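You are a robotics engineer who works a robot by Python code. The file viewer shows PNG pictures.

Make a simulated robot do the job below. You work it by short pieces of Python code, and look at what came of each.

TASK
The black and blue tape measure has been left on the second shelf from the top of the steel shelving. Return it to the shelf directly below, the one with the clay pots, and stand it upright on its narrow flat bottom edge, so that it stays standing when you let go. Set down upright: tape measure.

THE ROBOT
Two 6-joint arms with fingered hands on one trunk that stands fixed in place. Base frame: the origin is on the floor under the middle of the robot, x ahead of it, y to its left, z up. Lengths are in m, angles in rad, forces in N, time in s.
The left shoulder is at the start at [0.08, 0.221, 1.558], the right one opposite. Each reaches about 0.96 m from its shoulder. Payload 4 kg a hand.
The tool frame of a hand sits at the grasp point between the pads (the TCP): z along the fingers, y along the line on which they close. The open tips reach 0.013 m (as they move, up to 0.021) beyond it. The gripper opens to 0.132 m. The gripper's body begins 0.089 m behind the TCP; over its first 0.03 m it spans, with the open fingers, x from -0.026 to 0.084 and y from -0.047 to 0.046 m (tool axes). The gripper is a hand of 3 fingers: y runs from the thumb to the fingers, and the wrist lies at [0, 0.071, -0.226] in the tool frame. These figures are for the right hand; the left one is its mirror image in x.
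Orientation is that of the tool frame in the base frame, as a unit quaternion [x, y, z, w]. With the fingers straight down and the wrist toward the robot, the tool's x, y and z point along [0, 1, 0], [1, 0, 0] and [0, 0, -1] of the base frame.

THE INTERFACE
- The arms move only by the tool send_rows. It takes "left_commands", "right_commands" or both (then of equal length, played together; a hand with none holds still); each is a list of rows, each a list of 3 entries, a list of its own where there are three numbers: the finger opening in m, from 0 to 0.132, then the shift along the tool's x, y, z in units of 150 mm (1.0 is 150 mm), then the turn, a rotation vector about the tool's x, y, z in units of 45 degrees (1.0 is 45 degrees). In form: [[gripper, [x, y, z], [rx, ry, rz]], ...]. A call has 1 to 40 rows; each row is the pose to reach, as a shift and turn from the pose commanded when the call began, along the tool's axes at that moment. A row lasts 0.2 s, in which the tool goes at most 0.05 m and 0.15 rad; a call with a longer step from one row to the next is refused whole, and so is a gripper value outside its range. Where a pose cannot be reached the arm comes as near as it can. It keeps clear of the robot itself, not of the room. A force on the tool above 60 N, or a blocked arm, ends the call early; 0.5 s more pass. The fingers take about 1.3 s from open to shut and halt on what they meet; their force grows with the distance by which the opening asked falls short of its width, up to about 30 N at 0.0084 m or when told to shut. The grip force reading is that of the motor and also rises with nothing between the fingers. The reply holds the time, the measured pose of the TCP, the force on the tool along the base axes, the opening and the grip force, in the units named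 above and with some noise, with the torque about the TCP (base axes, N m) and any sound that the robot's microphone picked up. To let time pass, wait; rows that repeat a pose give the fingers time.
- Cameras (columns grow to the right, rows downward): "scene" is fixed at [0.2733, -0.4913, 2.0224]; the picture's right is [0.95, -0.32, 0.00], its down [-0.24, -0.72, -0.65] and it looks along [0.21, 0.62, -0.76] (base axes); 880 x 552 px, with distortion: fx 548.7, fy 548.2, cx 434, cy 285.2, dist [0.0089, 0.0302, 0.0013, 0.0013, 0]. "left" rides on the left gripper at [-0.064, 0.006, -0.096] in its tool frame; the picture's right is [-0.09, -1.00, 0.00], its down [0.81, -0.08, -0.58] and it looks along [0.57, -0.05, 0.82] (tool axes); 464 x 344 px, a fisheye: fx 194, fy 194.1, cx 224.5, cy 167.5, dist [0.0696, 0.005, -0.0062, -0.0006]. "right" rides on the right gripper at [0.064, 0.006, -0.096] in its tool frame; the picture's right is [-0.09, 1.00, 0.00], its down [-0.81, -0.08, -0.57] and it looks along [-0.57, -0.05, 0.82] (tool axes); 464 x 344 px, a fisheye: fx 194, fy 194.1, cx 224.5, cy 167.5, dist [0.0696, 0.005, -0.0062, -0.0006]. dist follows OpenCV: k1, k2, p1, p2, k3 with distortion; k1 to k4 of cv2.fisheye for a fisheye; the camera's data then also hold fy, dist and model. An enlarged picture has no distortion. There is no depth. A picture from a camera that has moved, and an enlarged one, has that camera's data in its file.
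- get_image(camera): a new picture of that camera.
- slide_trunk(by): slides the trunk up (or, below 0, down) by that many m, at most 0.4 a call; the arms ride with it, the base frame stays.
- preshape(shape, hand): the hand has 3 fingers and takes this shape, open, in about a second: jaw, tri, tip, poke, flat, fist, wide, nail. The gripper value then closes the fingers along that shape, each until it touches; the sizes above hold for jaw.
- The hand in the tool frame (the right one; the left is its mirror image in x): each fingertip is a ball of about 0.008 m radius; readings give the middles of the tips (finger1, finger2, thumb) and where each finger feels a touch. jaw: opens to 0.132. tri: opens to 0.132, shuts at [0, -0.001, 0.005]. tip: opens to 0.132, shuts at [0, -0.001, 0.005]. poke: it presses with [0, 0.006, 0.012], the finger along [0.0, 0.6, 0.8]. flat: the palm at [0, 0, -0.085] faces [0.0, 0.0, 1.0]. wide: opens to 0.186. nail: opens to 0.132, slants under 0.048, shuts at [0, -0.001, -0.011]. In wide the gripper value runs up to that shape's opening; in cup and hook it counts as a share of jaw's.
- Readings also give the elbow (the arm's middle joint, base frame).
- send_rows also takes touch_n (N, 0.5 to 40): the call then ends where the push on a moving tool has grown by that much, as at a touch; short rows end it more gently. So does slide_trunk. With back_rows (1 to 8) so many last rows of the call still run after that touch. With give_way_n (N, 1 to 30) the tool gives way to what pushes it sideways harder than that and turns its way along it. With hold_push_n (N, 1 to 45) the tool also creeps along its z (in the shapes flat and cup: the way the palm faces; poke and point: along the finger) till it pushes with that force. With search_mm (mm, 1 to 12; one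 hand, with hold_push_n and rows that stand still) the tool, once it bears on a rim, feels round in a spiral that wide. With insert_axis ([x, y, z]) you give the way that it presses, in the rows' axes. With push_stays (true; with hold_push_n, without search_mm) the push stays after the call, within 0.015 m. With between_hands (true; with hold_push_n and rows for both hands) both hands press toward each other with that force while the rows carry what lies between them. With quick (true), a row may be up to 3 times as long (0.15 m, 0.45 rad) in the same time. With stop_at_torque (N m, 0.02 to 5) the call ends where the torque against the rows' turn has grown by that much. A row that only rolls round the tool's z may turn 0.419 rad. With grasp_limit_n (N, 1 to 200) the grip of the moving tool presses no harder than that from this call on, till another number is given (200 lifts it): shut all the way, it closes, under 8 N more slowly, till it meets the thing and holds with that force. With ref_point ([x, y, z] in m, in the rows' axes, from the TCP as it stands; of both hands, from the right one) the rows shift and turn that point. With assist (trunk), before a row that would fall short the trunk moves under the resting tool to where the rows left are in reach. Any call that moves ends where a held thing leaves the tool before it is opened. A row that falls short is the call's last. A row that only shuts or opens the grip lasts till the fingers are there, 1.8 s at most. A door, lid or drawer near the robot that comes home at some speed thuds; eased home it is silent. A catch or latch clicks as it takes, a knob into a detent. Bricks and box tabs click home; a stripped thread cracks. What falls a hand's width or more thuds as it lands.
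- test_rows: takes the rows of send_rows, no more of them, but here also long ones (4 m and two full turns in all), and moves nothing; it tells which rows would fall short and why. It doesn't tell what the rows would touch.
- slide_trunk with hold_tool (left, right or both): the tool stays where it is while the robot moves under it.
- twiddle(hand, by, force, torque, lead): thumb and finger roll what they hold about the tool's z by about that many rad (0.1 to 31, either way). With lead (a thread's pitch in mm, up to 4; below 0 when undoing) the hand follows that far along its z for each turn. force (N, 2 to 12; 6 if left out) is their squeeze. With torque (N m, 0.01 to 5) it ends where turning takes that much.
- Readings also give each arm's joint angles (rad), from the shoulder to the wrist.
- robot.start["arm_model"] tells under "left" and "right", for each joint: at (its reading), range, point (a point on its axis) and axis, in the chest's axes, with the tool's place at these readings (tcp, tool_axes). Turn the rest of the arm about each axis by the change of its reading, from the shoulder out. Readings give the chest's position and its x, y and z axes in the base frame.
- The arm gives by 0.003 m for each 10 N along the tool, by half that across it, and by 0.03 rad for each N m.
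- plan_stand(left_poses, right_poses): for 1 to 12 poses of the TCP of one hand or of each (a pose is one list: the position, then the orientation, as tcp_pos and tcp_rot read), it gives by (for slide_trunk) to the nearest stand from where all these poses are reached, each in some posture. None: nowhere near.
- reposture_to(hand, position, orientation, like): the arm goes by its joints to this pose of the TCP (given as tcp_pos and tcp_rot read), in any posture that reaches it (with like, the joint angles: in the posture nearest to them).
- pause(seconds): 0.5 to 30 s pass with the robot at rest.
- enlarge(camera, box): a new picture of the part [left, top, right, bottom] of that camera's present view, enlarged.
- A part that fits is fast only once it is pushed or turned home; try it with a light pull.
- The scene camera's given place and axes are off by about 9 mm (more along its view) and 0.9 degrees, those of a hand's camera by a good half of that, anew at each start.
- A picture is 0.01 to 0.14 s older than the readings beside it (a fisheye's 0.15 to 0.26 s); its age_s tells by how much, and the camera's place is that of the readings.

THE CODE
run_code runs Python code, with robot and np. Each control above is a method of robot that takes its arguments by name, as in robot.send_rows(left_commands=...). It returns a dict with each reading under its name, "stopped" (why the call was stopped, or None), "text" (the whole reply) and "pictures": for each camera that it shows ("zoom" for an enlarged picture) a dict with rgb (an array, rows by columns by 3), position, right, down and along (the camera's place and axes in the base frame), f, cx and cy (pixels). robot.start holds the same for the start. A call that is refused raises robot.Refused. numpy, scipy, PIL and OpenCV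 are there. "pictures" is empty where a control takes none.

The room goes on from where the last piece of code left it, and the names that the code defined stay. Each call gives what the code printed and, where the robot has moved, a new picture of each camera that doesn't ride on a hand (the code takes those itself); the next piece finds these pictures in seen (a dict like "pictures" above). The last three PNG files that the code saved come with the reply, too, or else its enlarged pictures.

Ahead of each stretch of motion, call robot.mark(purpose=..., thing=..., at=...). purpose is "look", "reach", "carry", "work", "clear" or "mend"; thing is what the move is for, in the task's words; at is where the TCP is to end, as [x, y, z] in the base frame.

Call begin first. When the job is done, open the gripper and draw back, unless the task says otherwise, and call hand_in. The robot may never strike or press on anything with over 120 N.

Request:
begin()

```text
The code runs in /workdir/runs/start0.
time: 0.0
left_tcp_pos: [0.7091, 0.0603, 1.0277]
left_tcp_rot: [0.686, 0.685, 0.126, 0.212]
left_ft_force: [-0.2, 0.2, -0.4]
left_torque: [-0.03, -0.02, 0.0]
left_width: 0.1318
left_grasp_force: 0.1
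left_shape: jaw
left_fingertips: [[-0.0122, 0.0746, 0.0046], [0.0126, 0.0745, 0.0055], [-0.0002, -0.0743, 0.004]]
left_joint angles: [-0.222, 0.635, 0.0, 0.995, 0.159, -1.81, 0.202]
left_elbow: [0.328, 0.1646, 1.2804]
right_tcp_pos: [0.6, -0.221, 0.9426]
right_tcp_rot: [0.708, 0.707, -0.001, -0.001]
right_ft_force: [0.6, -0.1, -0.7]
right_torque: [-0.01, -0.02, 0.01]
right_width: 0.1318
right_grasp_force: 0.0
right_shape: jaw
right_fingertips: [[0.0131, 0.0738, 0.0046], [-0.0128, 0.0745, 0.005], [0.0005, -0.0745, 0.0039]]
right_joint angles: [0.0, 0.677, 0.0, 0.651, 0.0, -2.023, 0.0]
right_elbow: [0.3437, -0.2194, 1.291]
trunk travel left (down, up): [-0.811, 0.029]
chest position: [0.0063, -0.0002, 1.5589]
chest axes: [[1.0, 0.0, -0.0036], [0.0, 1.0, 0.0003], [0.0036, -0.0003, 1.0]]
at 0 s; pictures: scene
```

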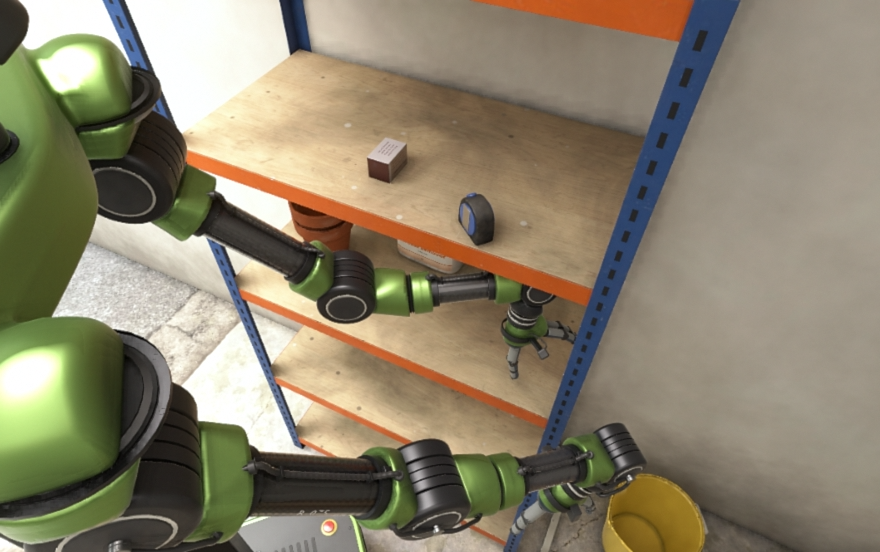

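```python
import numpy as np, cv2
from PIL import Image
print(robot.start.keys())
for k,v in robot.start.items():
    if k not in ('pictures','text'): print(k, v)
for c,p in robot.start['pictures'].items():
    print(c,{k:(v if k!='rgb' else v.shape) for k,v in p.items()})
L=robot.get_image(camera='left'); R=robot.get_image(camera='right')
for r in (L,R):
    for c,p in r['pictures'].items():
        print(c,{k:(v if k!='rgb' else v.shape) for k,v in p.items()})
Image.fromarray(L['pictures']['left']['rgb']).resize((928,688),Image.LANCZOS).save('l0.png')
Image.fromarray(R['pictures']['right']['rgb']).resize((928,688),Image.LANCZOS).save('r0.png')
Z=robot.enlarge(camera='scene',box=[420,170,540,270])
for c,p in Z['pictures'].items():
    print(c,{k:(v if k!='rgb' else v.shape) for k,v in p.items()})
Image.fromarray(Z['pictures']['zoom']['rgb']).save('z0.png')
```

```text
dict_keys(['stopped', 'text', 'time', 'left_tcp_pos', 'left_tcp_rot', 'left_ft_force', 'left_torque', 'left_width', 'left_grasp_force', 'left_shape', 'left_fingertips', 'left_joint angles', 'left_elbow', 'right_tcp_pos', 'right_tcp_rot', 'right_ft_force', 'right_torque', 'right_width', 'right_grasp_force', 'right_shape', 'right_fingertips', 'right_joint angles', 'right_elbow', 'trunk travel left (down, up)', 'chest position', 'chest axes', 'pictures', 'arm_model'])
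stopped None
time 0.0
left_tcp_pos [0.7091, 0.0603, 1.0277]
left_tcp_rot [0.686, 0.685, 0.126, 0.212]
left_ft_force [-0.2, 0.2, -0.4]
left_torque [-0.03, -0.02, 0.0]
left_width 0.1318
left_grasp_force 0.1
left_shape jaw
left_fingertips [[-0.0122, 0.0746, 0.0046], [0.0126, 0.0745, 0.0055], [-0.0002, -0.0743, 0.004]]
left_joint angles [-0.222, 0.635, 0.0, 0.995, 0.159, -1.81, 0.202]
left_elbow [0.328, 0.1646, 1.2804]
right_tcp_pos [0.6, -0.221, 0.9426]
right_tcp_rot [0.708, 0.707, -0.001, -0.001]
right_ft_force [0.6, -0.1, -0.7]
right_torque [-0.01, -0.02, 0.01]
right_width 0.1318
right_grasp_force 0.0
right_shape jaw
right_fingertips [[0.0131, 0.0738, 0.0046], [-0.0128, 0.0745, 0.005], [0.0005, -0.0745, 0.0039]]
right_joint angles [0.0, 0.677, 0.0, 0.651, 0.0, -2.023, 0.0]
right_elbow [0.3437, -0.2194, 1.291]
trunk travel left (down, up) [-0.811, 0.029]
chest position [0.0063, -0.0002, 1.5589]
chest axes [[1.0, 0.0, -0.0036], [0.0, 1.0, 0.0003], [0.0036, -0.0003, 1.0]]
arm_model {'left': {'at': [-0.22201, 0.63513, 0.0, 0.99414, 0.15848, -1.8106, 0.20263], 'range': [[-1.8675, 1.8675], [-1.15192, 2.16421], [0.0, 0.0], [0.03491, 2.56563], [-2.86234, 2.86234], [-2.00713, 2.00713], [-3.00197, 3.00197]], 'point': [[0.0741, 0.2214, 0.1039], [0.0744, 0.2214, 0.0003], [0.1399, 0.2066, -0.09], [0.3223, 0.1656, -0.2781], [0.4311, 0.141, -0.3092], [0.6575, 0.0899, -0.2948], [0.6431, 0.0822, -0.3628]], 'axis': [[-0.0036, 0.0003, 1.0], [-0.2201, -0.9755, -0.0004], [0.0, 0.0, 0.0], [-0.2201, -0.9755, -0.0004], [-0.9736, 0.2197, -0.062], [-0.2269, -0.9612, 0.1571], [0.2069, 0.11, 0.9722]], 'slides': [False, False, False, False, False, False, False], 'tcp': [0.7012, 0.0609, -0.5253], 'tool_axes': [[0.0309, 0.9924, -0.1189], [0.8821, 0.0289, 0.4702], [0.4701, -0.1194, -0.8745]]}, 'right':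 {'at': [0.0, 0.67632, 0.0, 0.65153, 0.0, -2.02353, 0.0], 'range': [[-1.8675, 1.8675], [-1.15192, 2.16421], [0.0, 0.0], [0.03491, 2.56563], [-2.86234, 2.86234], [-2.00713, 2.00713], [-3.00197, 3.00197]], 'point': [[0.0741, -0.2202, 0.1041], [0.0744, -0.2203, 0.0005], [0.1452, -0.2203, -0.087], [0.3397, -0.2204, -0.2673], [0.437, -0.2204, -0.3301], [0.663, -0.2204, -0.3852], [0.6183, -0.2204, -0.4391]], 'axis': [[0.0036, -0.0003, -1.0], [0.0, -1.0, 0.0003], [0.0, 0.0, 0.0], [0.0, -1.0, 0.0003], [0.9715, -0.0001, -0.2371], [0.0, -1.0, 0.0004], [-0.6382, -0.0003, -0.7699]], 'slides': [False, False, False, False, False, False, False], 'tcp': [0.5936, -0.2205, -0.6113], 'tool_axes': [[0.0, 1.0, -0.0004], [1.0, 0.0, 0.006], [0.006, -0.0004, -1.0]]}}
scene {'position': array([ 0.2733, -0.4913,  2.0224]), 'right': array([ 0.947 , -0.3214,  0.    ]), 'down': array([-0.2438, -0.7185, -0.6514]), 'along': array([ 0.2094,  0.6169, -0.7587]), 'f': 548.7, 'cx': 434.0, 'cy': 285.2, 'fy': 548.2, 'dist': array([0.0089, 0.0302, 0.0013, 0.0013, 0.    ]), 'model': 'radial', 'age_s': 0.061, 'rgb': (552, 880, 3)}
right {'position': array([ 0.6073, -0.1569,  1.037 ]), 'right': array([ 0.9958, -0.0921, -0.0015]), 'down': array([-0.0745, -0.8145,  0.5753]), 'along': array([-0.0543, -0.5727, -0.818 ]), 'f': 194.0, 'cx': 224.5, 'cy': 167.5, 'fy': 194.1, 'dist': array([ 0.0696,  0.005 , -0.0062, -0.0006]), 'model': 'fisheye', 'age_s': 0.208, 'rgb': (344, 464, 3)}
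left {'position': array([0.6669, 0.0095, 1.122 ]), 'right': array([-0.8844, -0.121 , -0.4507]), 'down': array([-0.3102,  0.8741,  0.3739]), 'along': array([ 0.3488,  0.4705, -0.8106]), 'f': 194.0, 'cx': 224.5, 'cy': 167.5, 'fy': 194.1, 'dist': array([ 0.0696,  0.005 , -0.0062, -0.0006]), 'model': 'fisheye', 'age_s': 0.239, 'rgb': (344, 464, 3)}
left {'position': array([0.6669, 0.0095, 1.122 ]), 'right': array([-0.8844, -0.121 , -0.4507]), 'down': array([-0.3102,  0.8741,  0.3739]), 'along': array([ 0.3488,  0.4705, -0.8106]), 'f': 194.0, 'cx': 224.5, 'cy': 167.5, 'fy': 194.1, 'dist': array([ 0.0696,  0.005 , -0.0062, -0.0006]), 'model': 'fisheye', 'age_s': 0.239, 'rgb': (344, 464, 3)}
right {'position': array([ 0.6073, -0.1569,  1.037 ]), 'right': array([ 0.9958, -0.0921, -0.0015]), 'down': array([-0.0745, -0.8145,  0.5753]), 'along': array([-0.0543, -0.5727, -0.818 ]), 'f': 194.0, 'cx': 224.5, 'cy': 167.5, 'fy': 194.1, 'dist': array([ 0.0696,  0.005 , -0.0062, -0.0006]), 'model': 'fisheye', 'age_s': 0.208, 'rgb': (344, 464, 3)}
zoom {'position': array([ 0.2733, -0.4913,  2.0224]), 'right': array([ 0.947 , -0.3214,  0.    ]), 'down': array([-0.2438, -0.7185, -0.6514]), 'along': array([ 0.2094,  0.6169, -0.7587]), 'f': 3003.5, 'cx': 188.4, 'cy': 631.5, 'age_s': 0.061, 'rgb': (548, 880, 3)}
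at 0 s; pictures: l0.png, r0.png, z0.png
```

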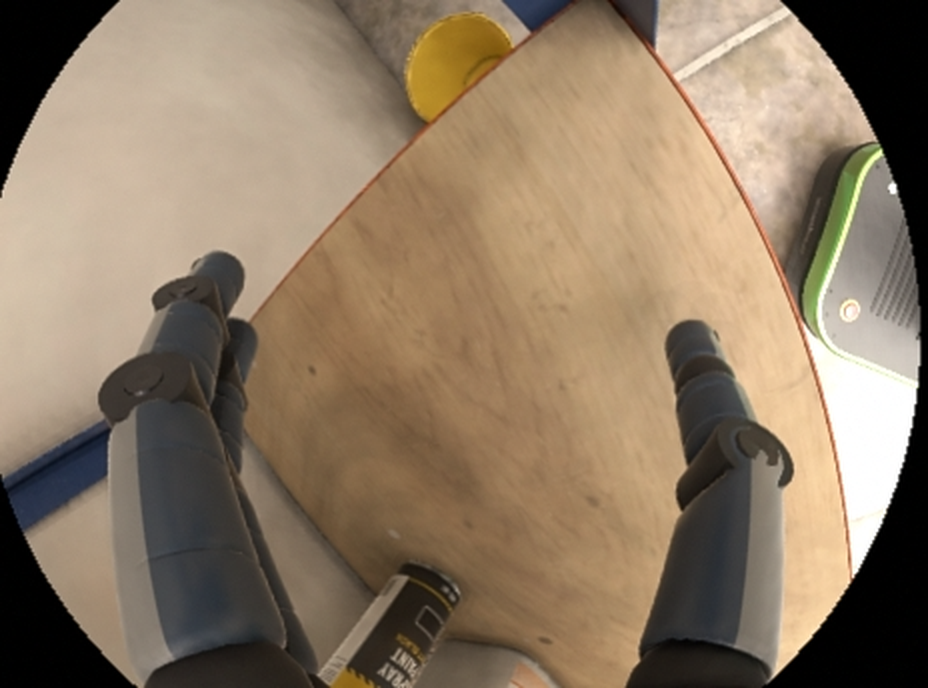

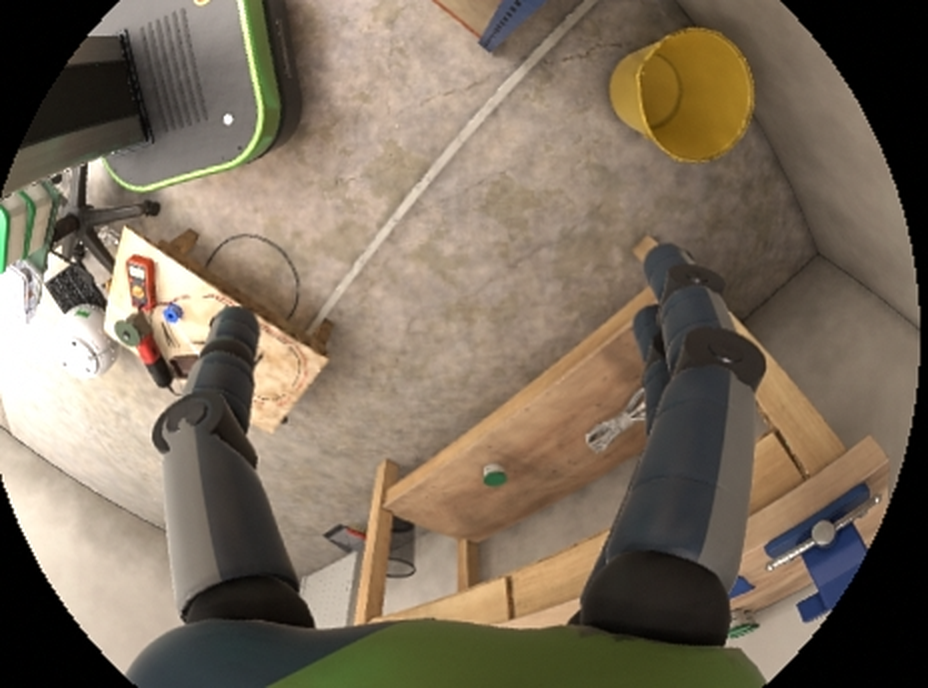

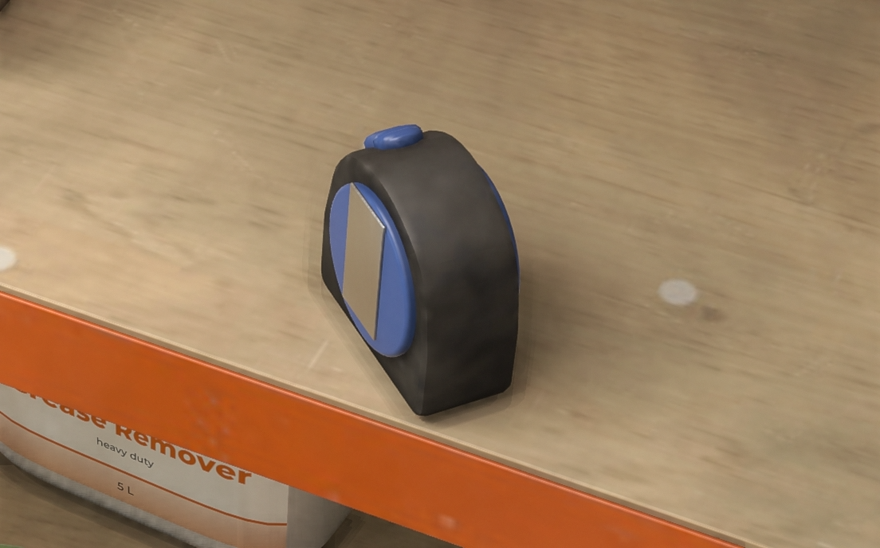

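```python
S0=robot.start['pictures']['scene']
L0=L['pictures']['left']; R0=R['pictures']['right']; Z0=Z['pictures']['zoom']
Image.fromarray(S0['rgb']).resize((1760,1104),Image.LANCZOS).save('s0.png')
Z1=robot.enlarge(camera='scene',box=[440,240,660,460])['pictures']['zoom']
Z2=robot.enlarge(camera='scene',box=[170,110,470,340])['pictures']['zoom']
Image.fromarray(Z1['rgb']).save('z1.png');Image.fromarray(Z2['rgb']).save('z2.png')
for z in (Z1,Z2): print({k:(v if k!='rgb' else v.shape) for k,v in z.items()})
```

```text
{'position': array([ 0.2733, -0.4913,  2.0224]), 'right': array([ 0.947 , -0.3214,  0.    ]), 'down': array([-0.2438, -0.7185, -0.6514]), 'along': array([ 0.2094,  0.6169, -0.7587]), 'f': 1368.9, 'cx': 151.7, 'cy': 112.8, 'age_s': 0.061, 'rgb': (548, 880, 3)}
{'position': array([ 0.2733, -0.4913,  2.0224]), 'right': array([ 0.947 , -0.3214,  0.    ]), 'down': array([-0.2438, -0.7185, -0.6514]), 'along': array([ 0.2094,  0.6169, -0.7587]), 'f': 1307.2, 'cx': 710.9, 'cy': 417.7, 'age_s': 0.061, 'rgb': (548, 880, 3)}
at 0 s; pictures: s0.png, z1.png, z2.png
```

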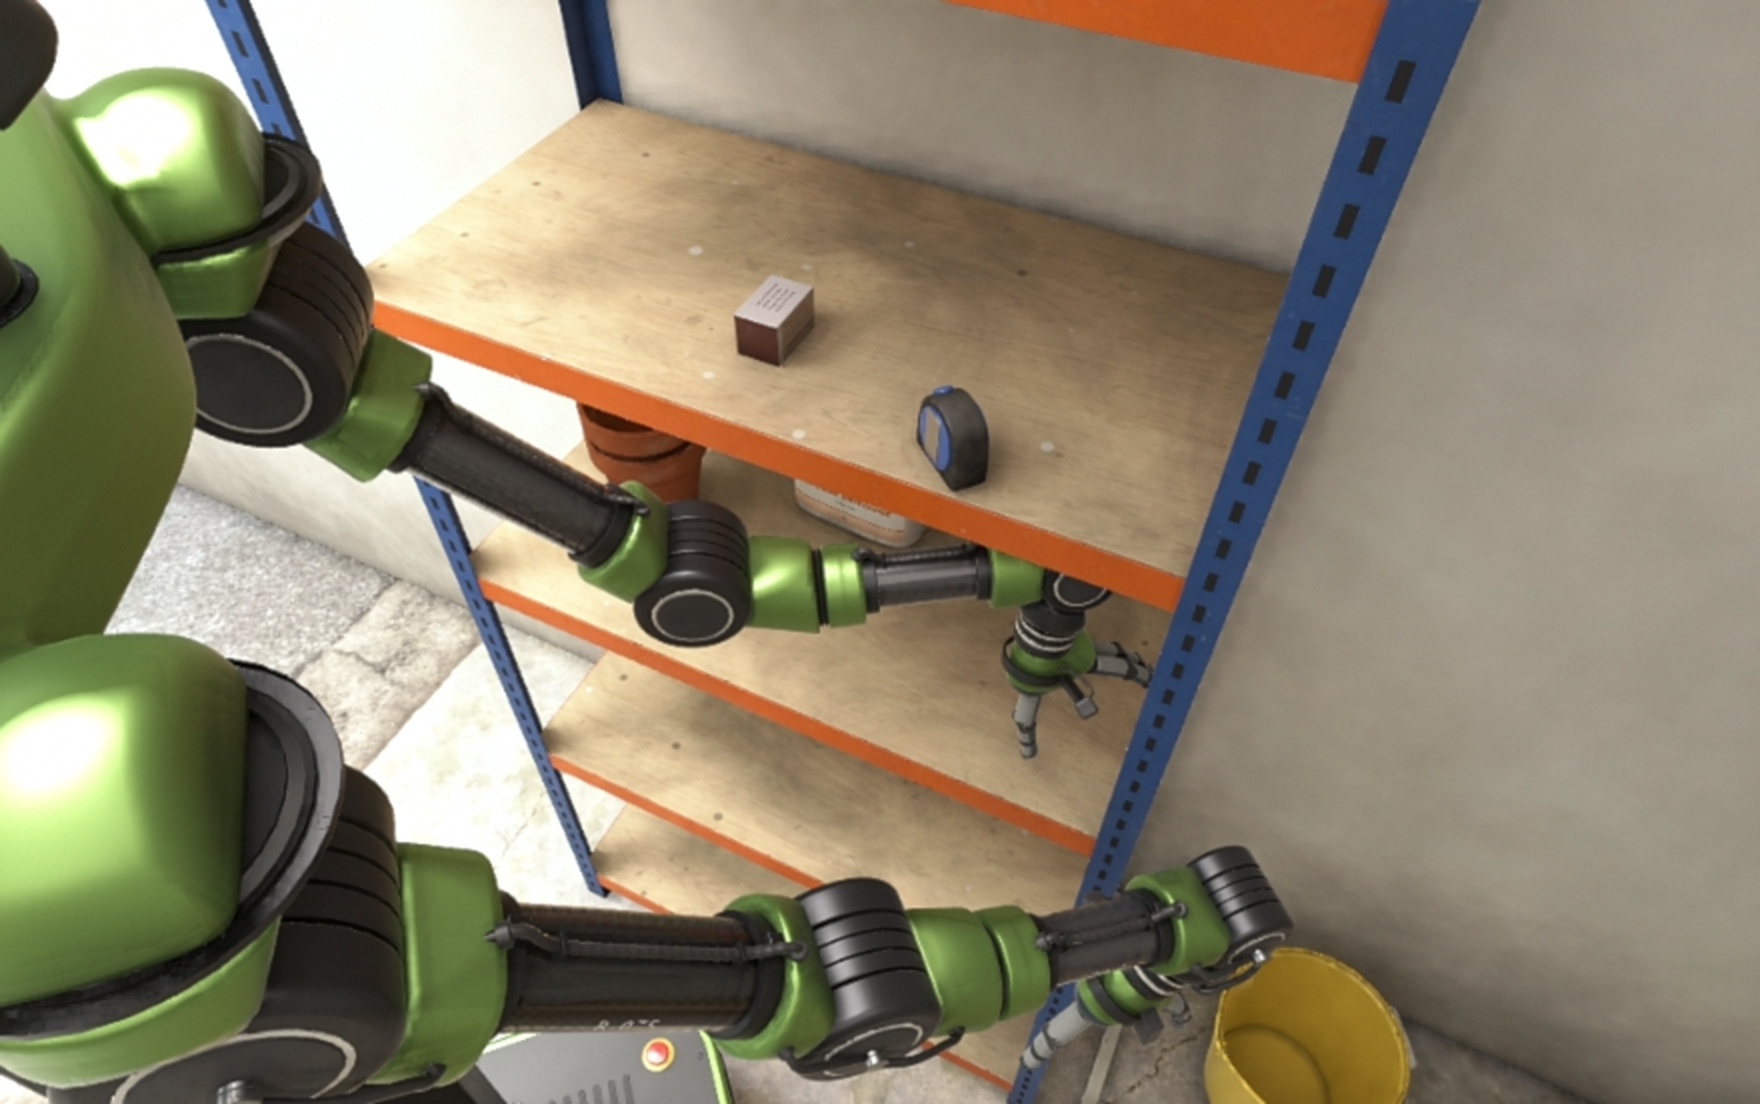

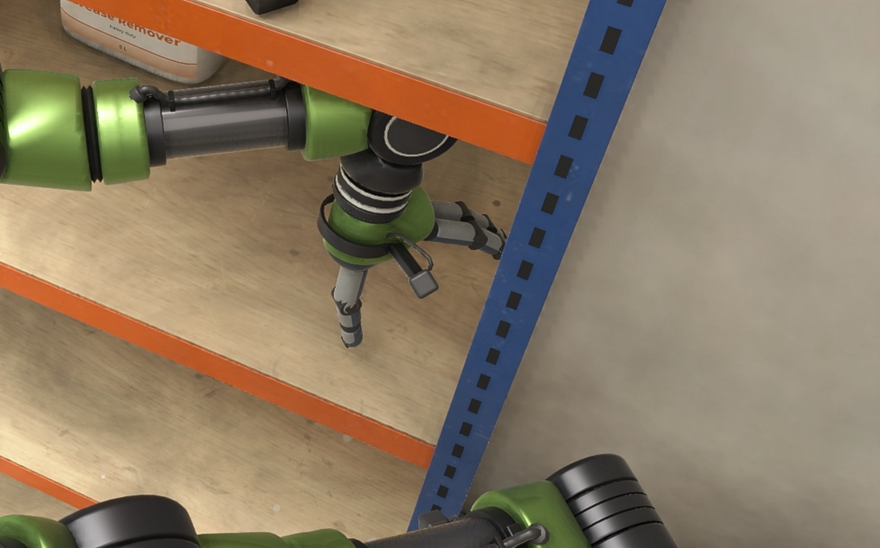

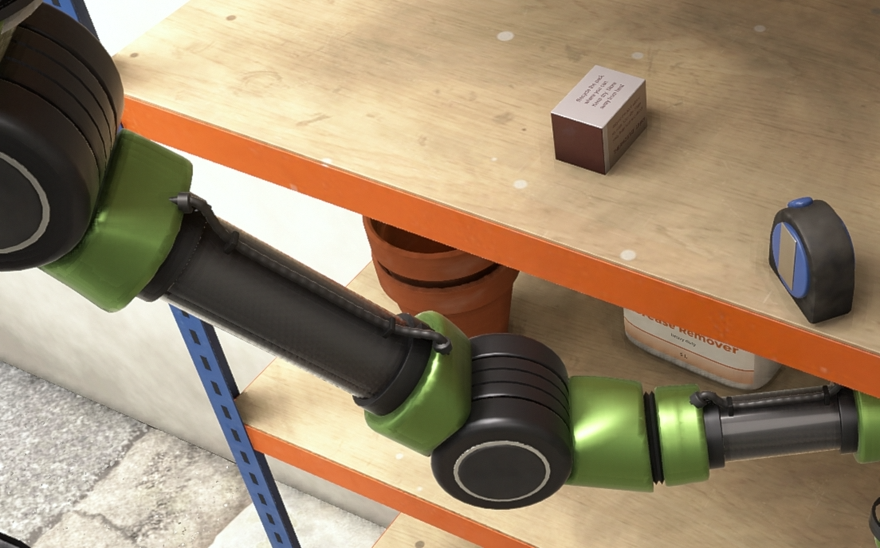

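```python
from scipy.spatial.transform import Rotation as Rot
from scipy.optimize import least_squares
def camR(p):
    M=np.array([p['right'],p['down'],p['along']],float).T
    U,_,Vt=np.linalg.svd(M); return U@Vt
def K(p): return np.array([[p['f'],0,p['cx']],[0,p.get('fy',p['f']),p['cy']],[0,0,1.]])
def ray(p,uv):
    uv=np.array(uv,float).reshape(-1,1,2)
    m=p.get('model')
    if m=='fisheye': n=cv2.fisheye.undistortPoints(uv,K(p),np.array(p['dist'],float))
    elif m=='radial': n=cv2.undistortPoints(uv,K(p),np.array(p['dist'],float))
    else: n=cv2.undistortPoints(uv,K(p),None)
    n=n.reshape(-1,2); d=np.c_[n,np.ones(len(n))]@camR(p).T
    d/=np.linalg.norm(d,axis=1)[:,None]
    return d if len(d)>1 else d[0]
def proj(p,X):
    X=np.array(X,float).reshape(-1,3); c=(X-p['position'])@camR(p)
    m=p.get('model')
    if m=='fisheye':
        r=np.hypot(c[:,0],c[:,1]); th=np.arctan2(r,c[:,2]); k=p['dist']
        td=th*(1+k[0]*th**2+k[1]*th**4+k[2]*th**6+k[3]*th**8)
        uv=np.c_[p['f']*td*c[:,0]/r+p['cx'],p['fy']*td*c[:,1]/r+p['cy']]
    else:
        uv=cv2.projectPoints(c,np.zeros(3),np.zeros(3),K(p),np.array(p['dist'],float) if m=='radial' else None)[0].reshape(-1,2)
    return uv if len(uv)>1 else uv[0]
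def onz(p,uv,z):
    d=ray(p,uv); 
    if d.ndim==1: return p['position']+d*(z-p['position'][2])/d[2]
    return p['position']+d*((z-p['position'][2])/d[:,2])[:,None]
def tri(obs):
    A=np.zeros((3,3));b=np.zeros(3)
    for p,uv in obs:
        d=ray(p,uv);M=np.eye(3)-np.outer(d,d);A+=M;b+=M@p['position']
    X=np.linalg.solve(A,b)
    return X,[float(np.linalg.norm(np.cross(ray(p,uv),X-p['position']))) for p,uv in obs]
np.set_printoptions(precision=4,suppress=True)
def s2(u,v): return ((u+0.5)/2-0.5,(v+0.5)/2-0.5)
# thumb tip check
Rl=Rot.from_quat(robot.start['left_tcp_rot']).as_matrix(); Pl=np.array(robot.start['left_tcp_pos'])
for t in robot.start['left_fingertips']:
    X=Pl+Rl@t; print(X,proj(Z1,X),proj(L0,X)*2)
Rr=Rot.from_quat(robot.start['right_tcp_rot']).as_matrix(); Pr=np.array(robot.start['right_tcp_pos'])
for t in robot.start['right_fingertips']:
    X=Pr+Rr@t; print(X,proj(S0,X)*2,proj(R0,X)*2)
for z in (0.85,0.9,0.95,0.97,1.0):
    print(z,'scene front edge',onz(S0,[s2(482,578),s2(1095,837)],z))
    print('  left front edge',onz(L0,[s2(655,50),s2(760,222),s2(820,390),s2(850,570)],z))
    print('  left side edge',onz(L0,[s2(575,2),s2(430,125),s2(252,320)],z))
for z in (1.3,1.35,1.4,1.45):
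    print(z,onz(S0,[s2(375,299),s2(1183,577),s2(598,98),s2(1288,272),s2(366,268)],z))
```

```text
[0.7769 0.0497 1.0596] [506.3582 248.1778] [211.4666 263.4732]
[0.778  0.0742 1.0559] [493.0314 228.3241] [228.5495 327.4483]
[0.6451 0.0576 0.9898] [352.1302 326.8997] [662.299  333.0737]
[ 0.6738 -0.208   0.9378] [1162.1537  983.6521] [680.6987 268.4712]
[ 0.6745 -0.2339  0.9374] [1175.9266 1009.3215] [665.3988 336.2191]
[ 0.5255 -0.2204  0.9389] [1028.8305 1046.0779] [227.9559 339.0573]
0.85 scene front edge [[ 0.0803  0.6237  0.85  ]
 [ 0.715  -0.0091  0.85  ]]
  left front edge [[ 0.6742 -0.0716  0.85  ]
 [ 0.5853  0.0158  0.85  ]
 [ 0.4931  0.1086  0.85  ]
 [ 0.3318  0.2666  0.85  ]]
  left side edge [[ 0.729  -0.0968  0.85  ]
 [ 0.8236 -0.0006  0.85  ]
 [ 1.0634  0.2435  0.85  ]]
0.9 scene front edge [[ 0.0885  0.5762  0.9   ]
 [ 0.6962 -0.0297  0.9   ]]
  left front edge [[ 0.6729 -0.0567  0.9   ]
 [ 0.6003  0.0146  0.9   ]
 [ 0.5251  0.0904  0.9   ]
 [ 0.3934  0.2194  0.9   ]]
  left side edge [[ 0.7176 -0.0773  0.9   ]
 [ 0.7948  0.0013  0.9   ]
 [ 0.9905  0.2005  0.9   ]]
0.95 scene front edge [[ 0.0967  0.5286  0.95  ]
 [ 0.6773 -0.0503  0.95  ]]
  left front edge [[ 0.6715 -0.0418  0.95  ]
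 [ 0.6153  0.0135  0.95  ]
 [ 0.557   0.0722  0.95  ]
 [ 0.455   0.1721  0.95  ]]
  left side edge [[ 0.7062 -0.0577  0.95  ]
 [ 0.766   0.0031  0.95  ]
 [ 0.9176  0.1575  0.95  ]]
0.97 scene front edge [[ 0.1     0.5096  0.97  ]
 [ 0.6698 -0.0585  0.97  ]]
  left front edge [[ 0.671  -0.0358  0.97  ]
 [ 0.6213  0.013   0.97  ]
 [ 0.5698  0.0649  0.97  ]
 [ 0.4797  0.1532  0.97  ]]
  left side edge [[ 0.7016 -0.0499  0.97  ]
 [ 0.7545  0.0039  0.97  ]
 [ 0.8885  0.1403  0.97  ]]
1.0 scene front edge [[ 0.105   0.4811  1.    ]
 [ 0.6585 -0.0708  1.    ]]
  left front edge [[ 0.6702 -0.0269  1.    ]
 [ 0.6303  0.0123  1.    ]
 [ 0.589   0.054   1.    ]
 [ 0.5166  0.1248  1.    ]]
  left side edge [[ 0.6948 -0.0382  1.    ]
 [ 0.7372  0.005   1.    ]
 [ 0.8447  0.1145  1.    ]]
1.3 [[0.0855 0.6443 1.3   ]
 [0.7271 0.0025 1.3   ]
 [0.3959 1.0277 1.3   ]
 [1.0634 0.3657 1.3   ]
 [0.0787 0.7086 1.3   ]]
1.35 [[ 0.0985  0.5657  1.35  ]
 [ 0.6957 -0.0317  1.35  ]
 [ 0.3875  0.9225  1.35  ]
 [ 1.0087  0.3064  1.35  ]
 [ 0.0921  0.6256  1.35  ]]
1.4 [[ 0.1115  0.4871  1.4   ]
 [ 0.6643 -0.0659  1.4   ]
 [ 0.379   0.8174  1.4   ]
 [ 0.954   0.247   1.4   ]
 [ 0.1056  0.5425  1.4   ]]
1.45 [[ 0.1245  0.4085  1.45  ]
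 [ 0.6329 -0.1     1.45  ]
 [ 0.3705  0.7123  1.45  ]
 [ 0.8993  0.1877  1.45  ]
 [ 0.1191  0.4595  1.45  ]]
at 0 s; pictures: none, as the robot has not moved
```

```python
def zoom(cam,box,name):
    z=robot.enlarge(camera=cam,box=box)['pictures']['zoom']; Image.fromarray(z['rgb']).save(name); 
    print(name,{k:(v if k!='rgb' else v.shape) for k,v in z.items()}); return z
Z3=zoom('scene',[490,300,600,390],'z3.png')
Z4=zoom('scene',[490,470,620,552],'z4.png')
im=Image.fromarray(Z0['rgb']).crop((280,100,560,440)).resize((1120,1360),Image.BICUBIC)
im=Image.fromarray((255*(np.array(im)/255.)**0.7).astype(np.uint8)); im.save('z0b.png')
for t in robot.start['left_fingertips']: print(proj(Z3,Pl+Rl@t))
for t in robot.start['right_fingertips']: print(proj(Z4,Pr+Rr@t))
print(onz(Z0,[(322,275),(421,415),(512,390)],1.377))
```

```text
z3.png {'position': array([ 0.2733, -0.4913,  2.0224]), 'right': array([ 0.947 , -0.3214,  0.    ]), 'down': array([-0.2438, -0.7185, -0.6514]), 'along': array([ 0.2094,  0.6169, -0.7587]), 'f': 3341.4, 'cx': -234.8, 'cy': -89.6, 'age_s': 0.061, 'rgb': (548, 880, 3)}
z4.png {'position': array([ 0.2733, -0.4913,  2.0224]), 'right': array([ 0.947 , -0.3214,  0.    ]), 'down': array([-0.2438, -0.7185, -0.6514]), 'along': array([ 0.2094,  0.6169, -0.7587]), 'f': 3688.5, 'cx': -367.9, 'cy': -1236.0, 'age_s': 0.061, 'rgb': (548, 880, 3)}
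[630.8986 240.8489]
[598.3688 192.3873]
[254.4376 433.004 ]
[614.9575 146.4708]
[660.2524 231.3547]
[169.1811 355.8797]
[[0.5389 0.1602 1.377 ]
 [0.5456 0.0925 1.377 ]
 [0.5757 0.0935 1.377 ]]
at 0 s; pictures: z3.png, z4.png, z0b.png
```

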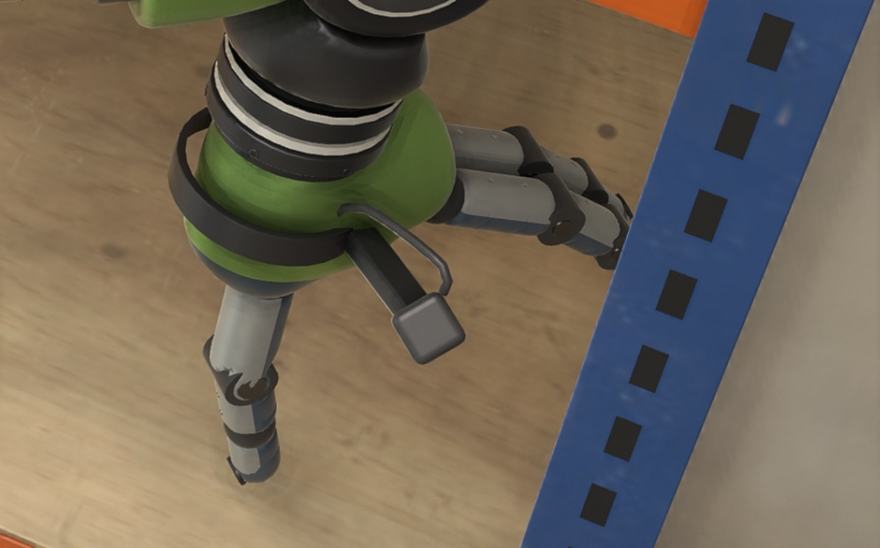

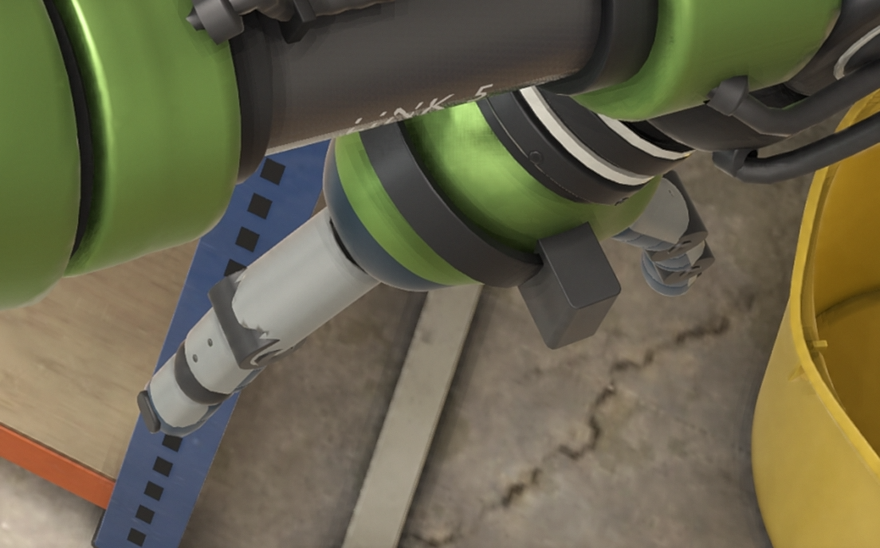

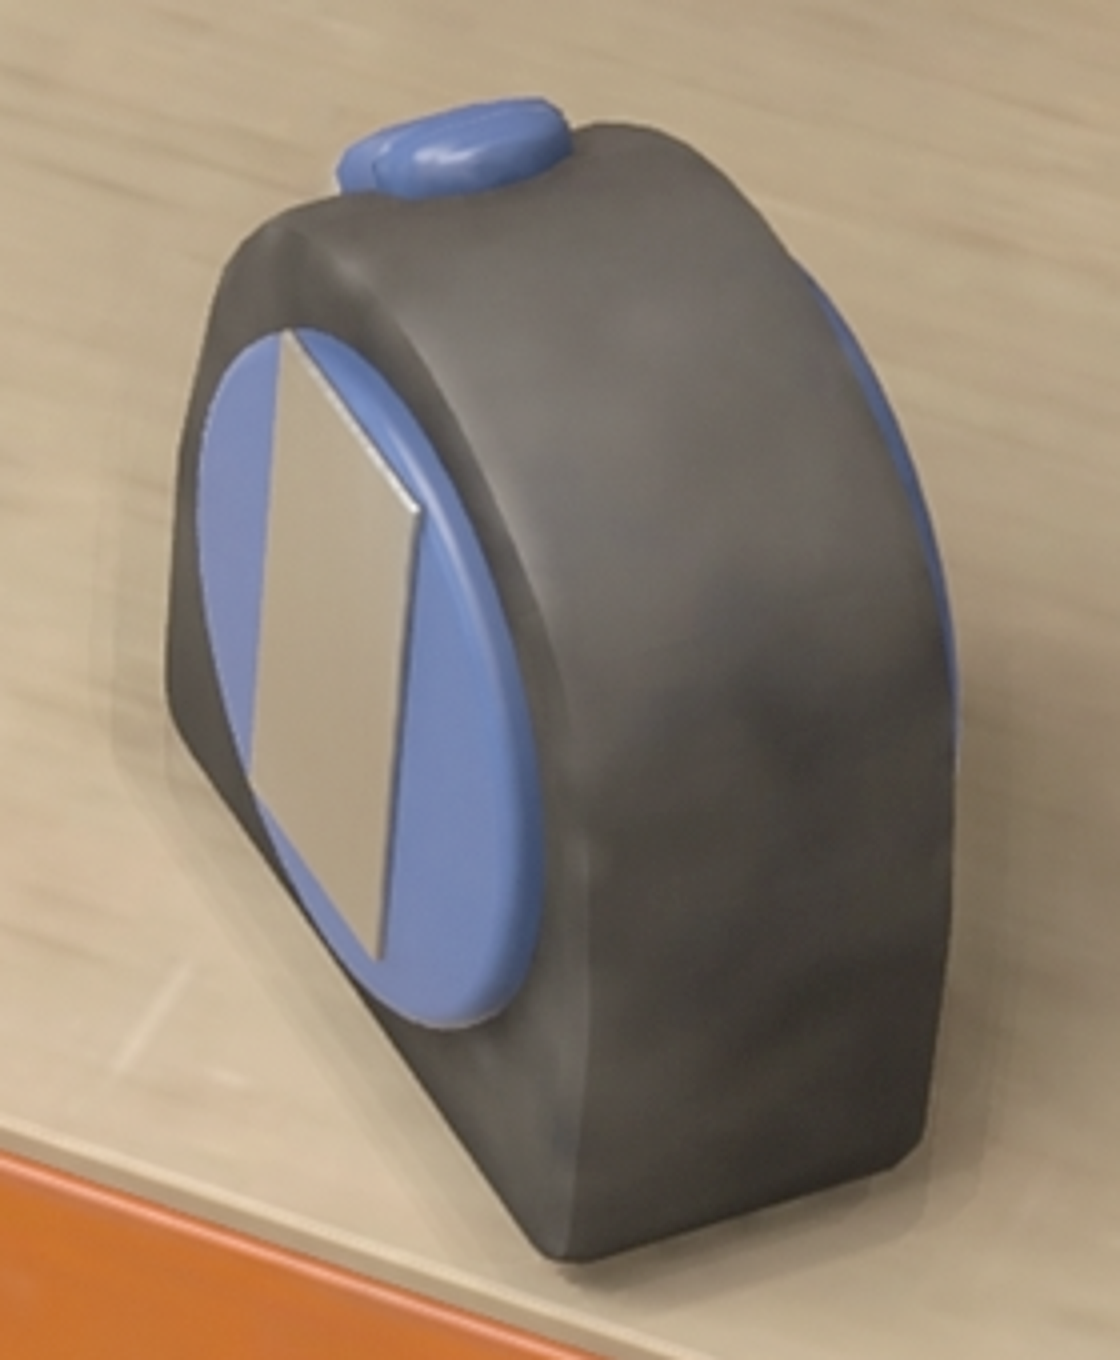

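```python
from scipy.ndimage import map_coordinates, gaussian_filter
def edgepts(p,a,b,n=12,w=3,chan=None,sign=0):
    a=np.array(a,float);b=np.array(b,float);img=p['rgb'].astype(float)
    d=(b-a)/np.linalg.norm(b-a);nr=np.array([-d[1],d[0]]);out=[]
    ss=np.arange(-w,w+.01,.1)
    for t in np.linspace(0,1,n):
        c=a+t*(b-a);prof=np.zeros((len(ss),3))
        for k in (-2,-1,0,1,2):
            P=c+k*d+ss[:,None]*nr
            prof+=np.stack([map_coordinates(img[...,i],[P[:,1],P[:,0]],order=1,mode='nearest') for i in range(3)],1)
        prof=gaussian_filter(prof,(5,0),mode='nearest')
        g=np.gradient(prof,axis=0)
        g=np.linalg.norm(g,axis=1) if chan is None else np.abs(g@np.array(chan))
        out.append(c+ss[np.argmax(g)]*nr)
    return np.array(out)
orng=[0.6,-0.4,-0.6]
E={}
E['Utop']=edgepts(S0,s2(390,306),s2(1170,574),chan=orng)
E['Ubot']=np.r_[edgepts(S0,s2(440,350),s2(570,397),4,chan=orng),edgepts(S0,s2(720,451),s2(1160,607),8,chan=orng)]
E['Ltop']=edgepts(S0,s2(495,584),s2(1085,833),chan=orng,w=2.5)
E['Lbot']=edgepts(S0,s2(500,603),s2(1080,849),chan=orng,w=2.5)
E['3top']=edgepts(S0,s2(565,760),s2(805,876),6,chan=orng,w=2)
E['Tbot']=edgepts(S0,s2(980,7),s2(1345,79),8,chan=orng)
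E['PRin']=edgepts(S0,s2(1380,15),s2(1090,870),14,chan=[-1,0,1])
E['PRout']=edgepts(S0,s2(1472,15),s2(1125,865),14,chan=[-1,0,1])
E['PLout']=np.r_[edgepts(S0,s2(210,10),s2(232,60),3,chan=[-1,0,1]),edgepts(S0,s2(420,495),s2(585,880),8,chan=[-1,0,1])]
E['PLin']=np.r_[edgepts(S0,s2(246,10),s2(295,130),3,chan=[-1,0,1]),edgepts(S0,s2(453,505),s2(595,865),8,chan=[-1,0,1])]
E['Uback']=edgepts(S0,s2(640,108),s2(1270,267),10,w=3)
E['Uleft']=edgepts(S0,s2(380,257),s2(570,118),6,w=3)
def along_poly(p,pts,chan,w=3):
    out=[]
    for a,b in zip(pts[:-1],pts[1:]):
        out.append(edgepts(p,s2(*a),s2(*b),4,w=w,chan=chan)[1:3])
    return np.vstack(out)
def ridge(p,pts,w=4):
    img=p['rgb'].astype(float); sc=img[...,0]/(img[...,1]+10); out=[]
    for a,b in zip(pts[:-1],pts[1:]):
        a=np.array(s2(*a));b=np.array(s2(*b));d=(b-a)/np.linalg.norm(b-a);nr=np.array([-d[1],d[0]]);ss=np.arange(-w,w,.1)
        for t in (0.25,0.75):
            c=a+t*(b-a);pr=0
            for k in (-2,-1,0,1,2):
                P=c+k*d+ss[:,None]*nr; pr=pr+map_coordinates(sc,[P[:,1],P[:,0]],order=1)
            out.append(c+ss[np.argmax(gaussian_filter(pr,5))]*nr)
    return np.array(out)
EL={}
EL['front']=ridge(L0,[(660,58),(712,135),(760,222),(795,305),(820,390),(840,480),(850,560)])
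EL['side']=ridge(L0,[(570,7),(500,62),(430,125),(370,183),(310,248),(258,312)])
im=cv2.resize(S0['rgb'],None,fx=2,fy=2,interpolation=cv2.INTER_CUBIC)
for k,v in E.items():
    for u in v: cv2.circle(im,(int(round(u[0]*2+.5)),int(round(u[1]*2+.5))),2,(0,255,255),-1)
Image.fromarray(im).save('e.png')
im=cv2.resize(L0['rgb'],None,fx=3,fy=3,interpolation=cv2.INTER_CUBIC)
for k,v in EL.items():
    for u in v: cv2.circle(im,(int(round(u[0]*3+1)),int(round(u[1]*3+1))),2,(0,255,255),-1)
Image.fromarray(im).save('el.png')
```

```text
at 0 s; pictures: e.png, el.png
```

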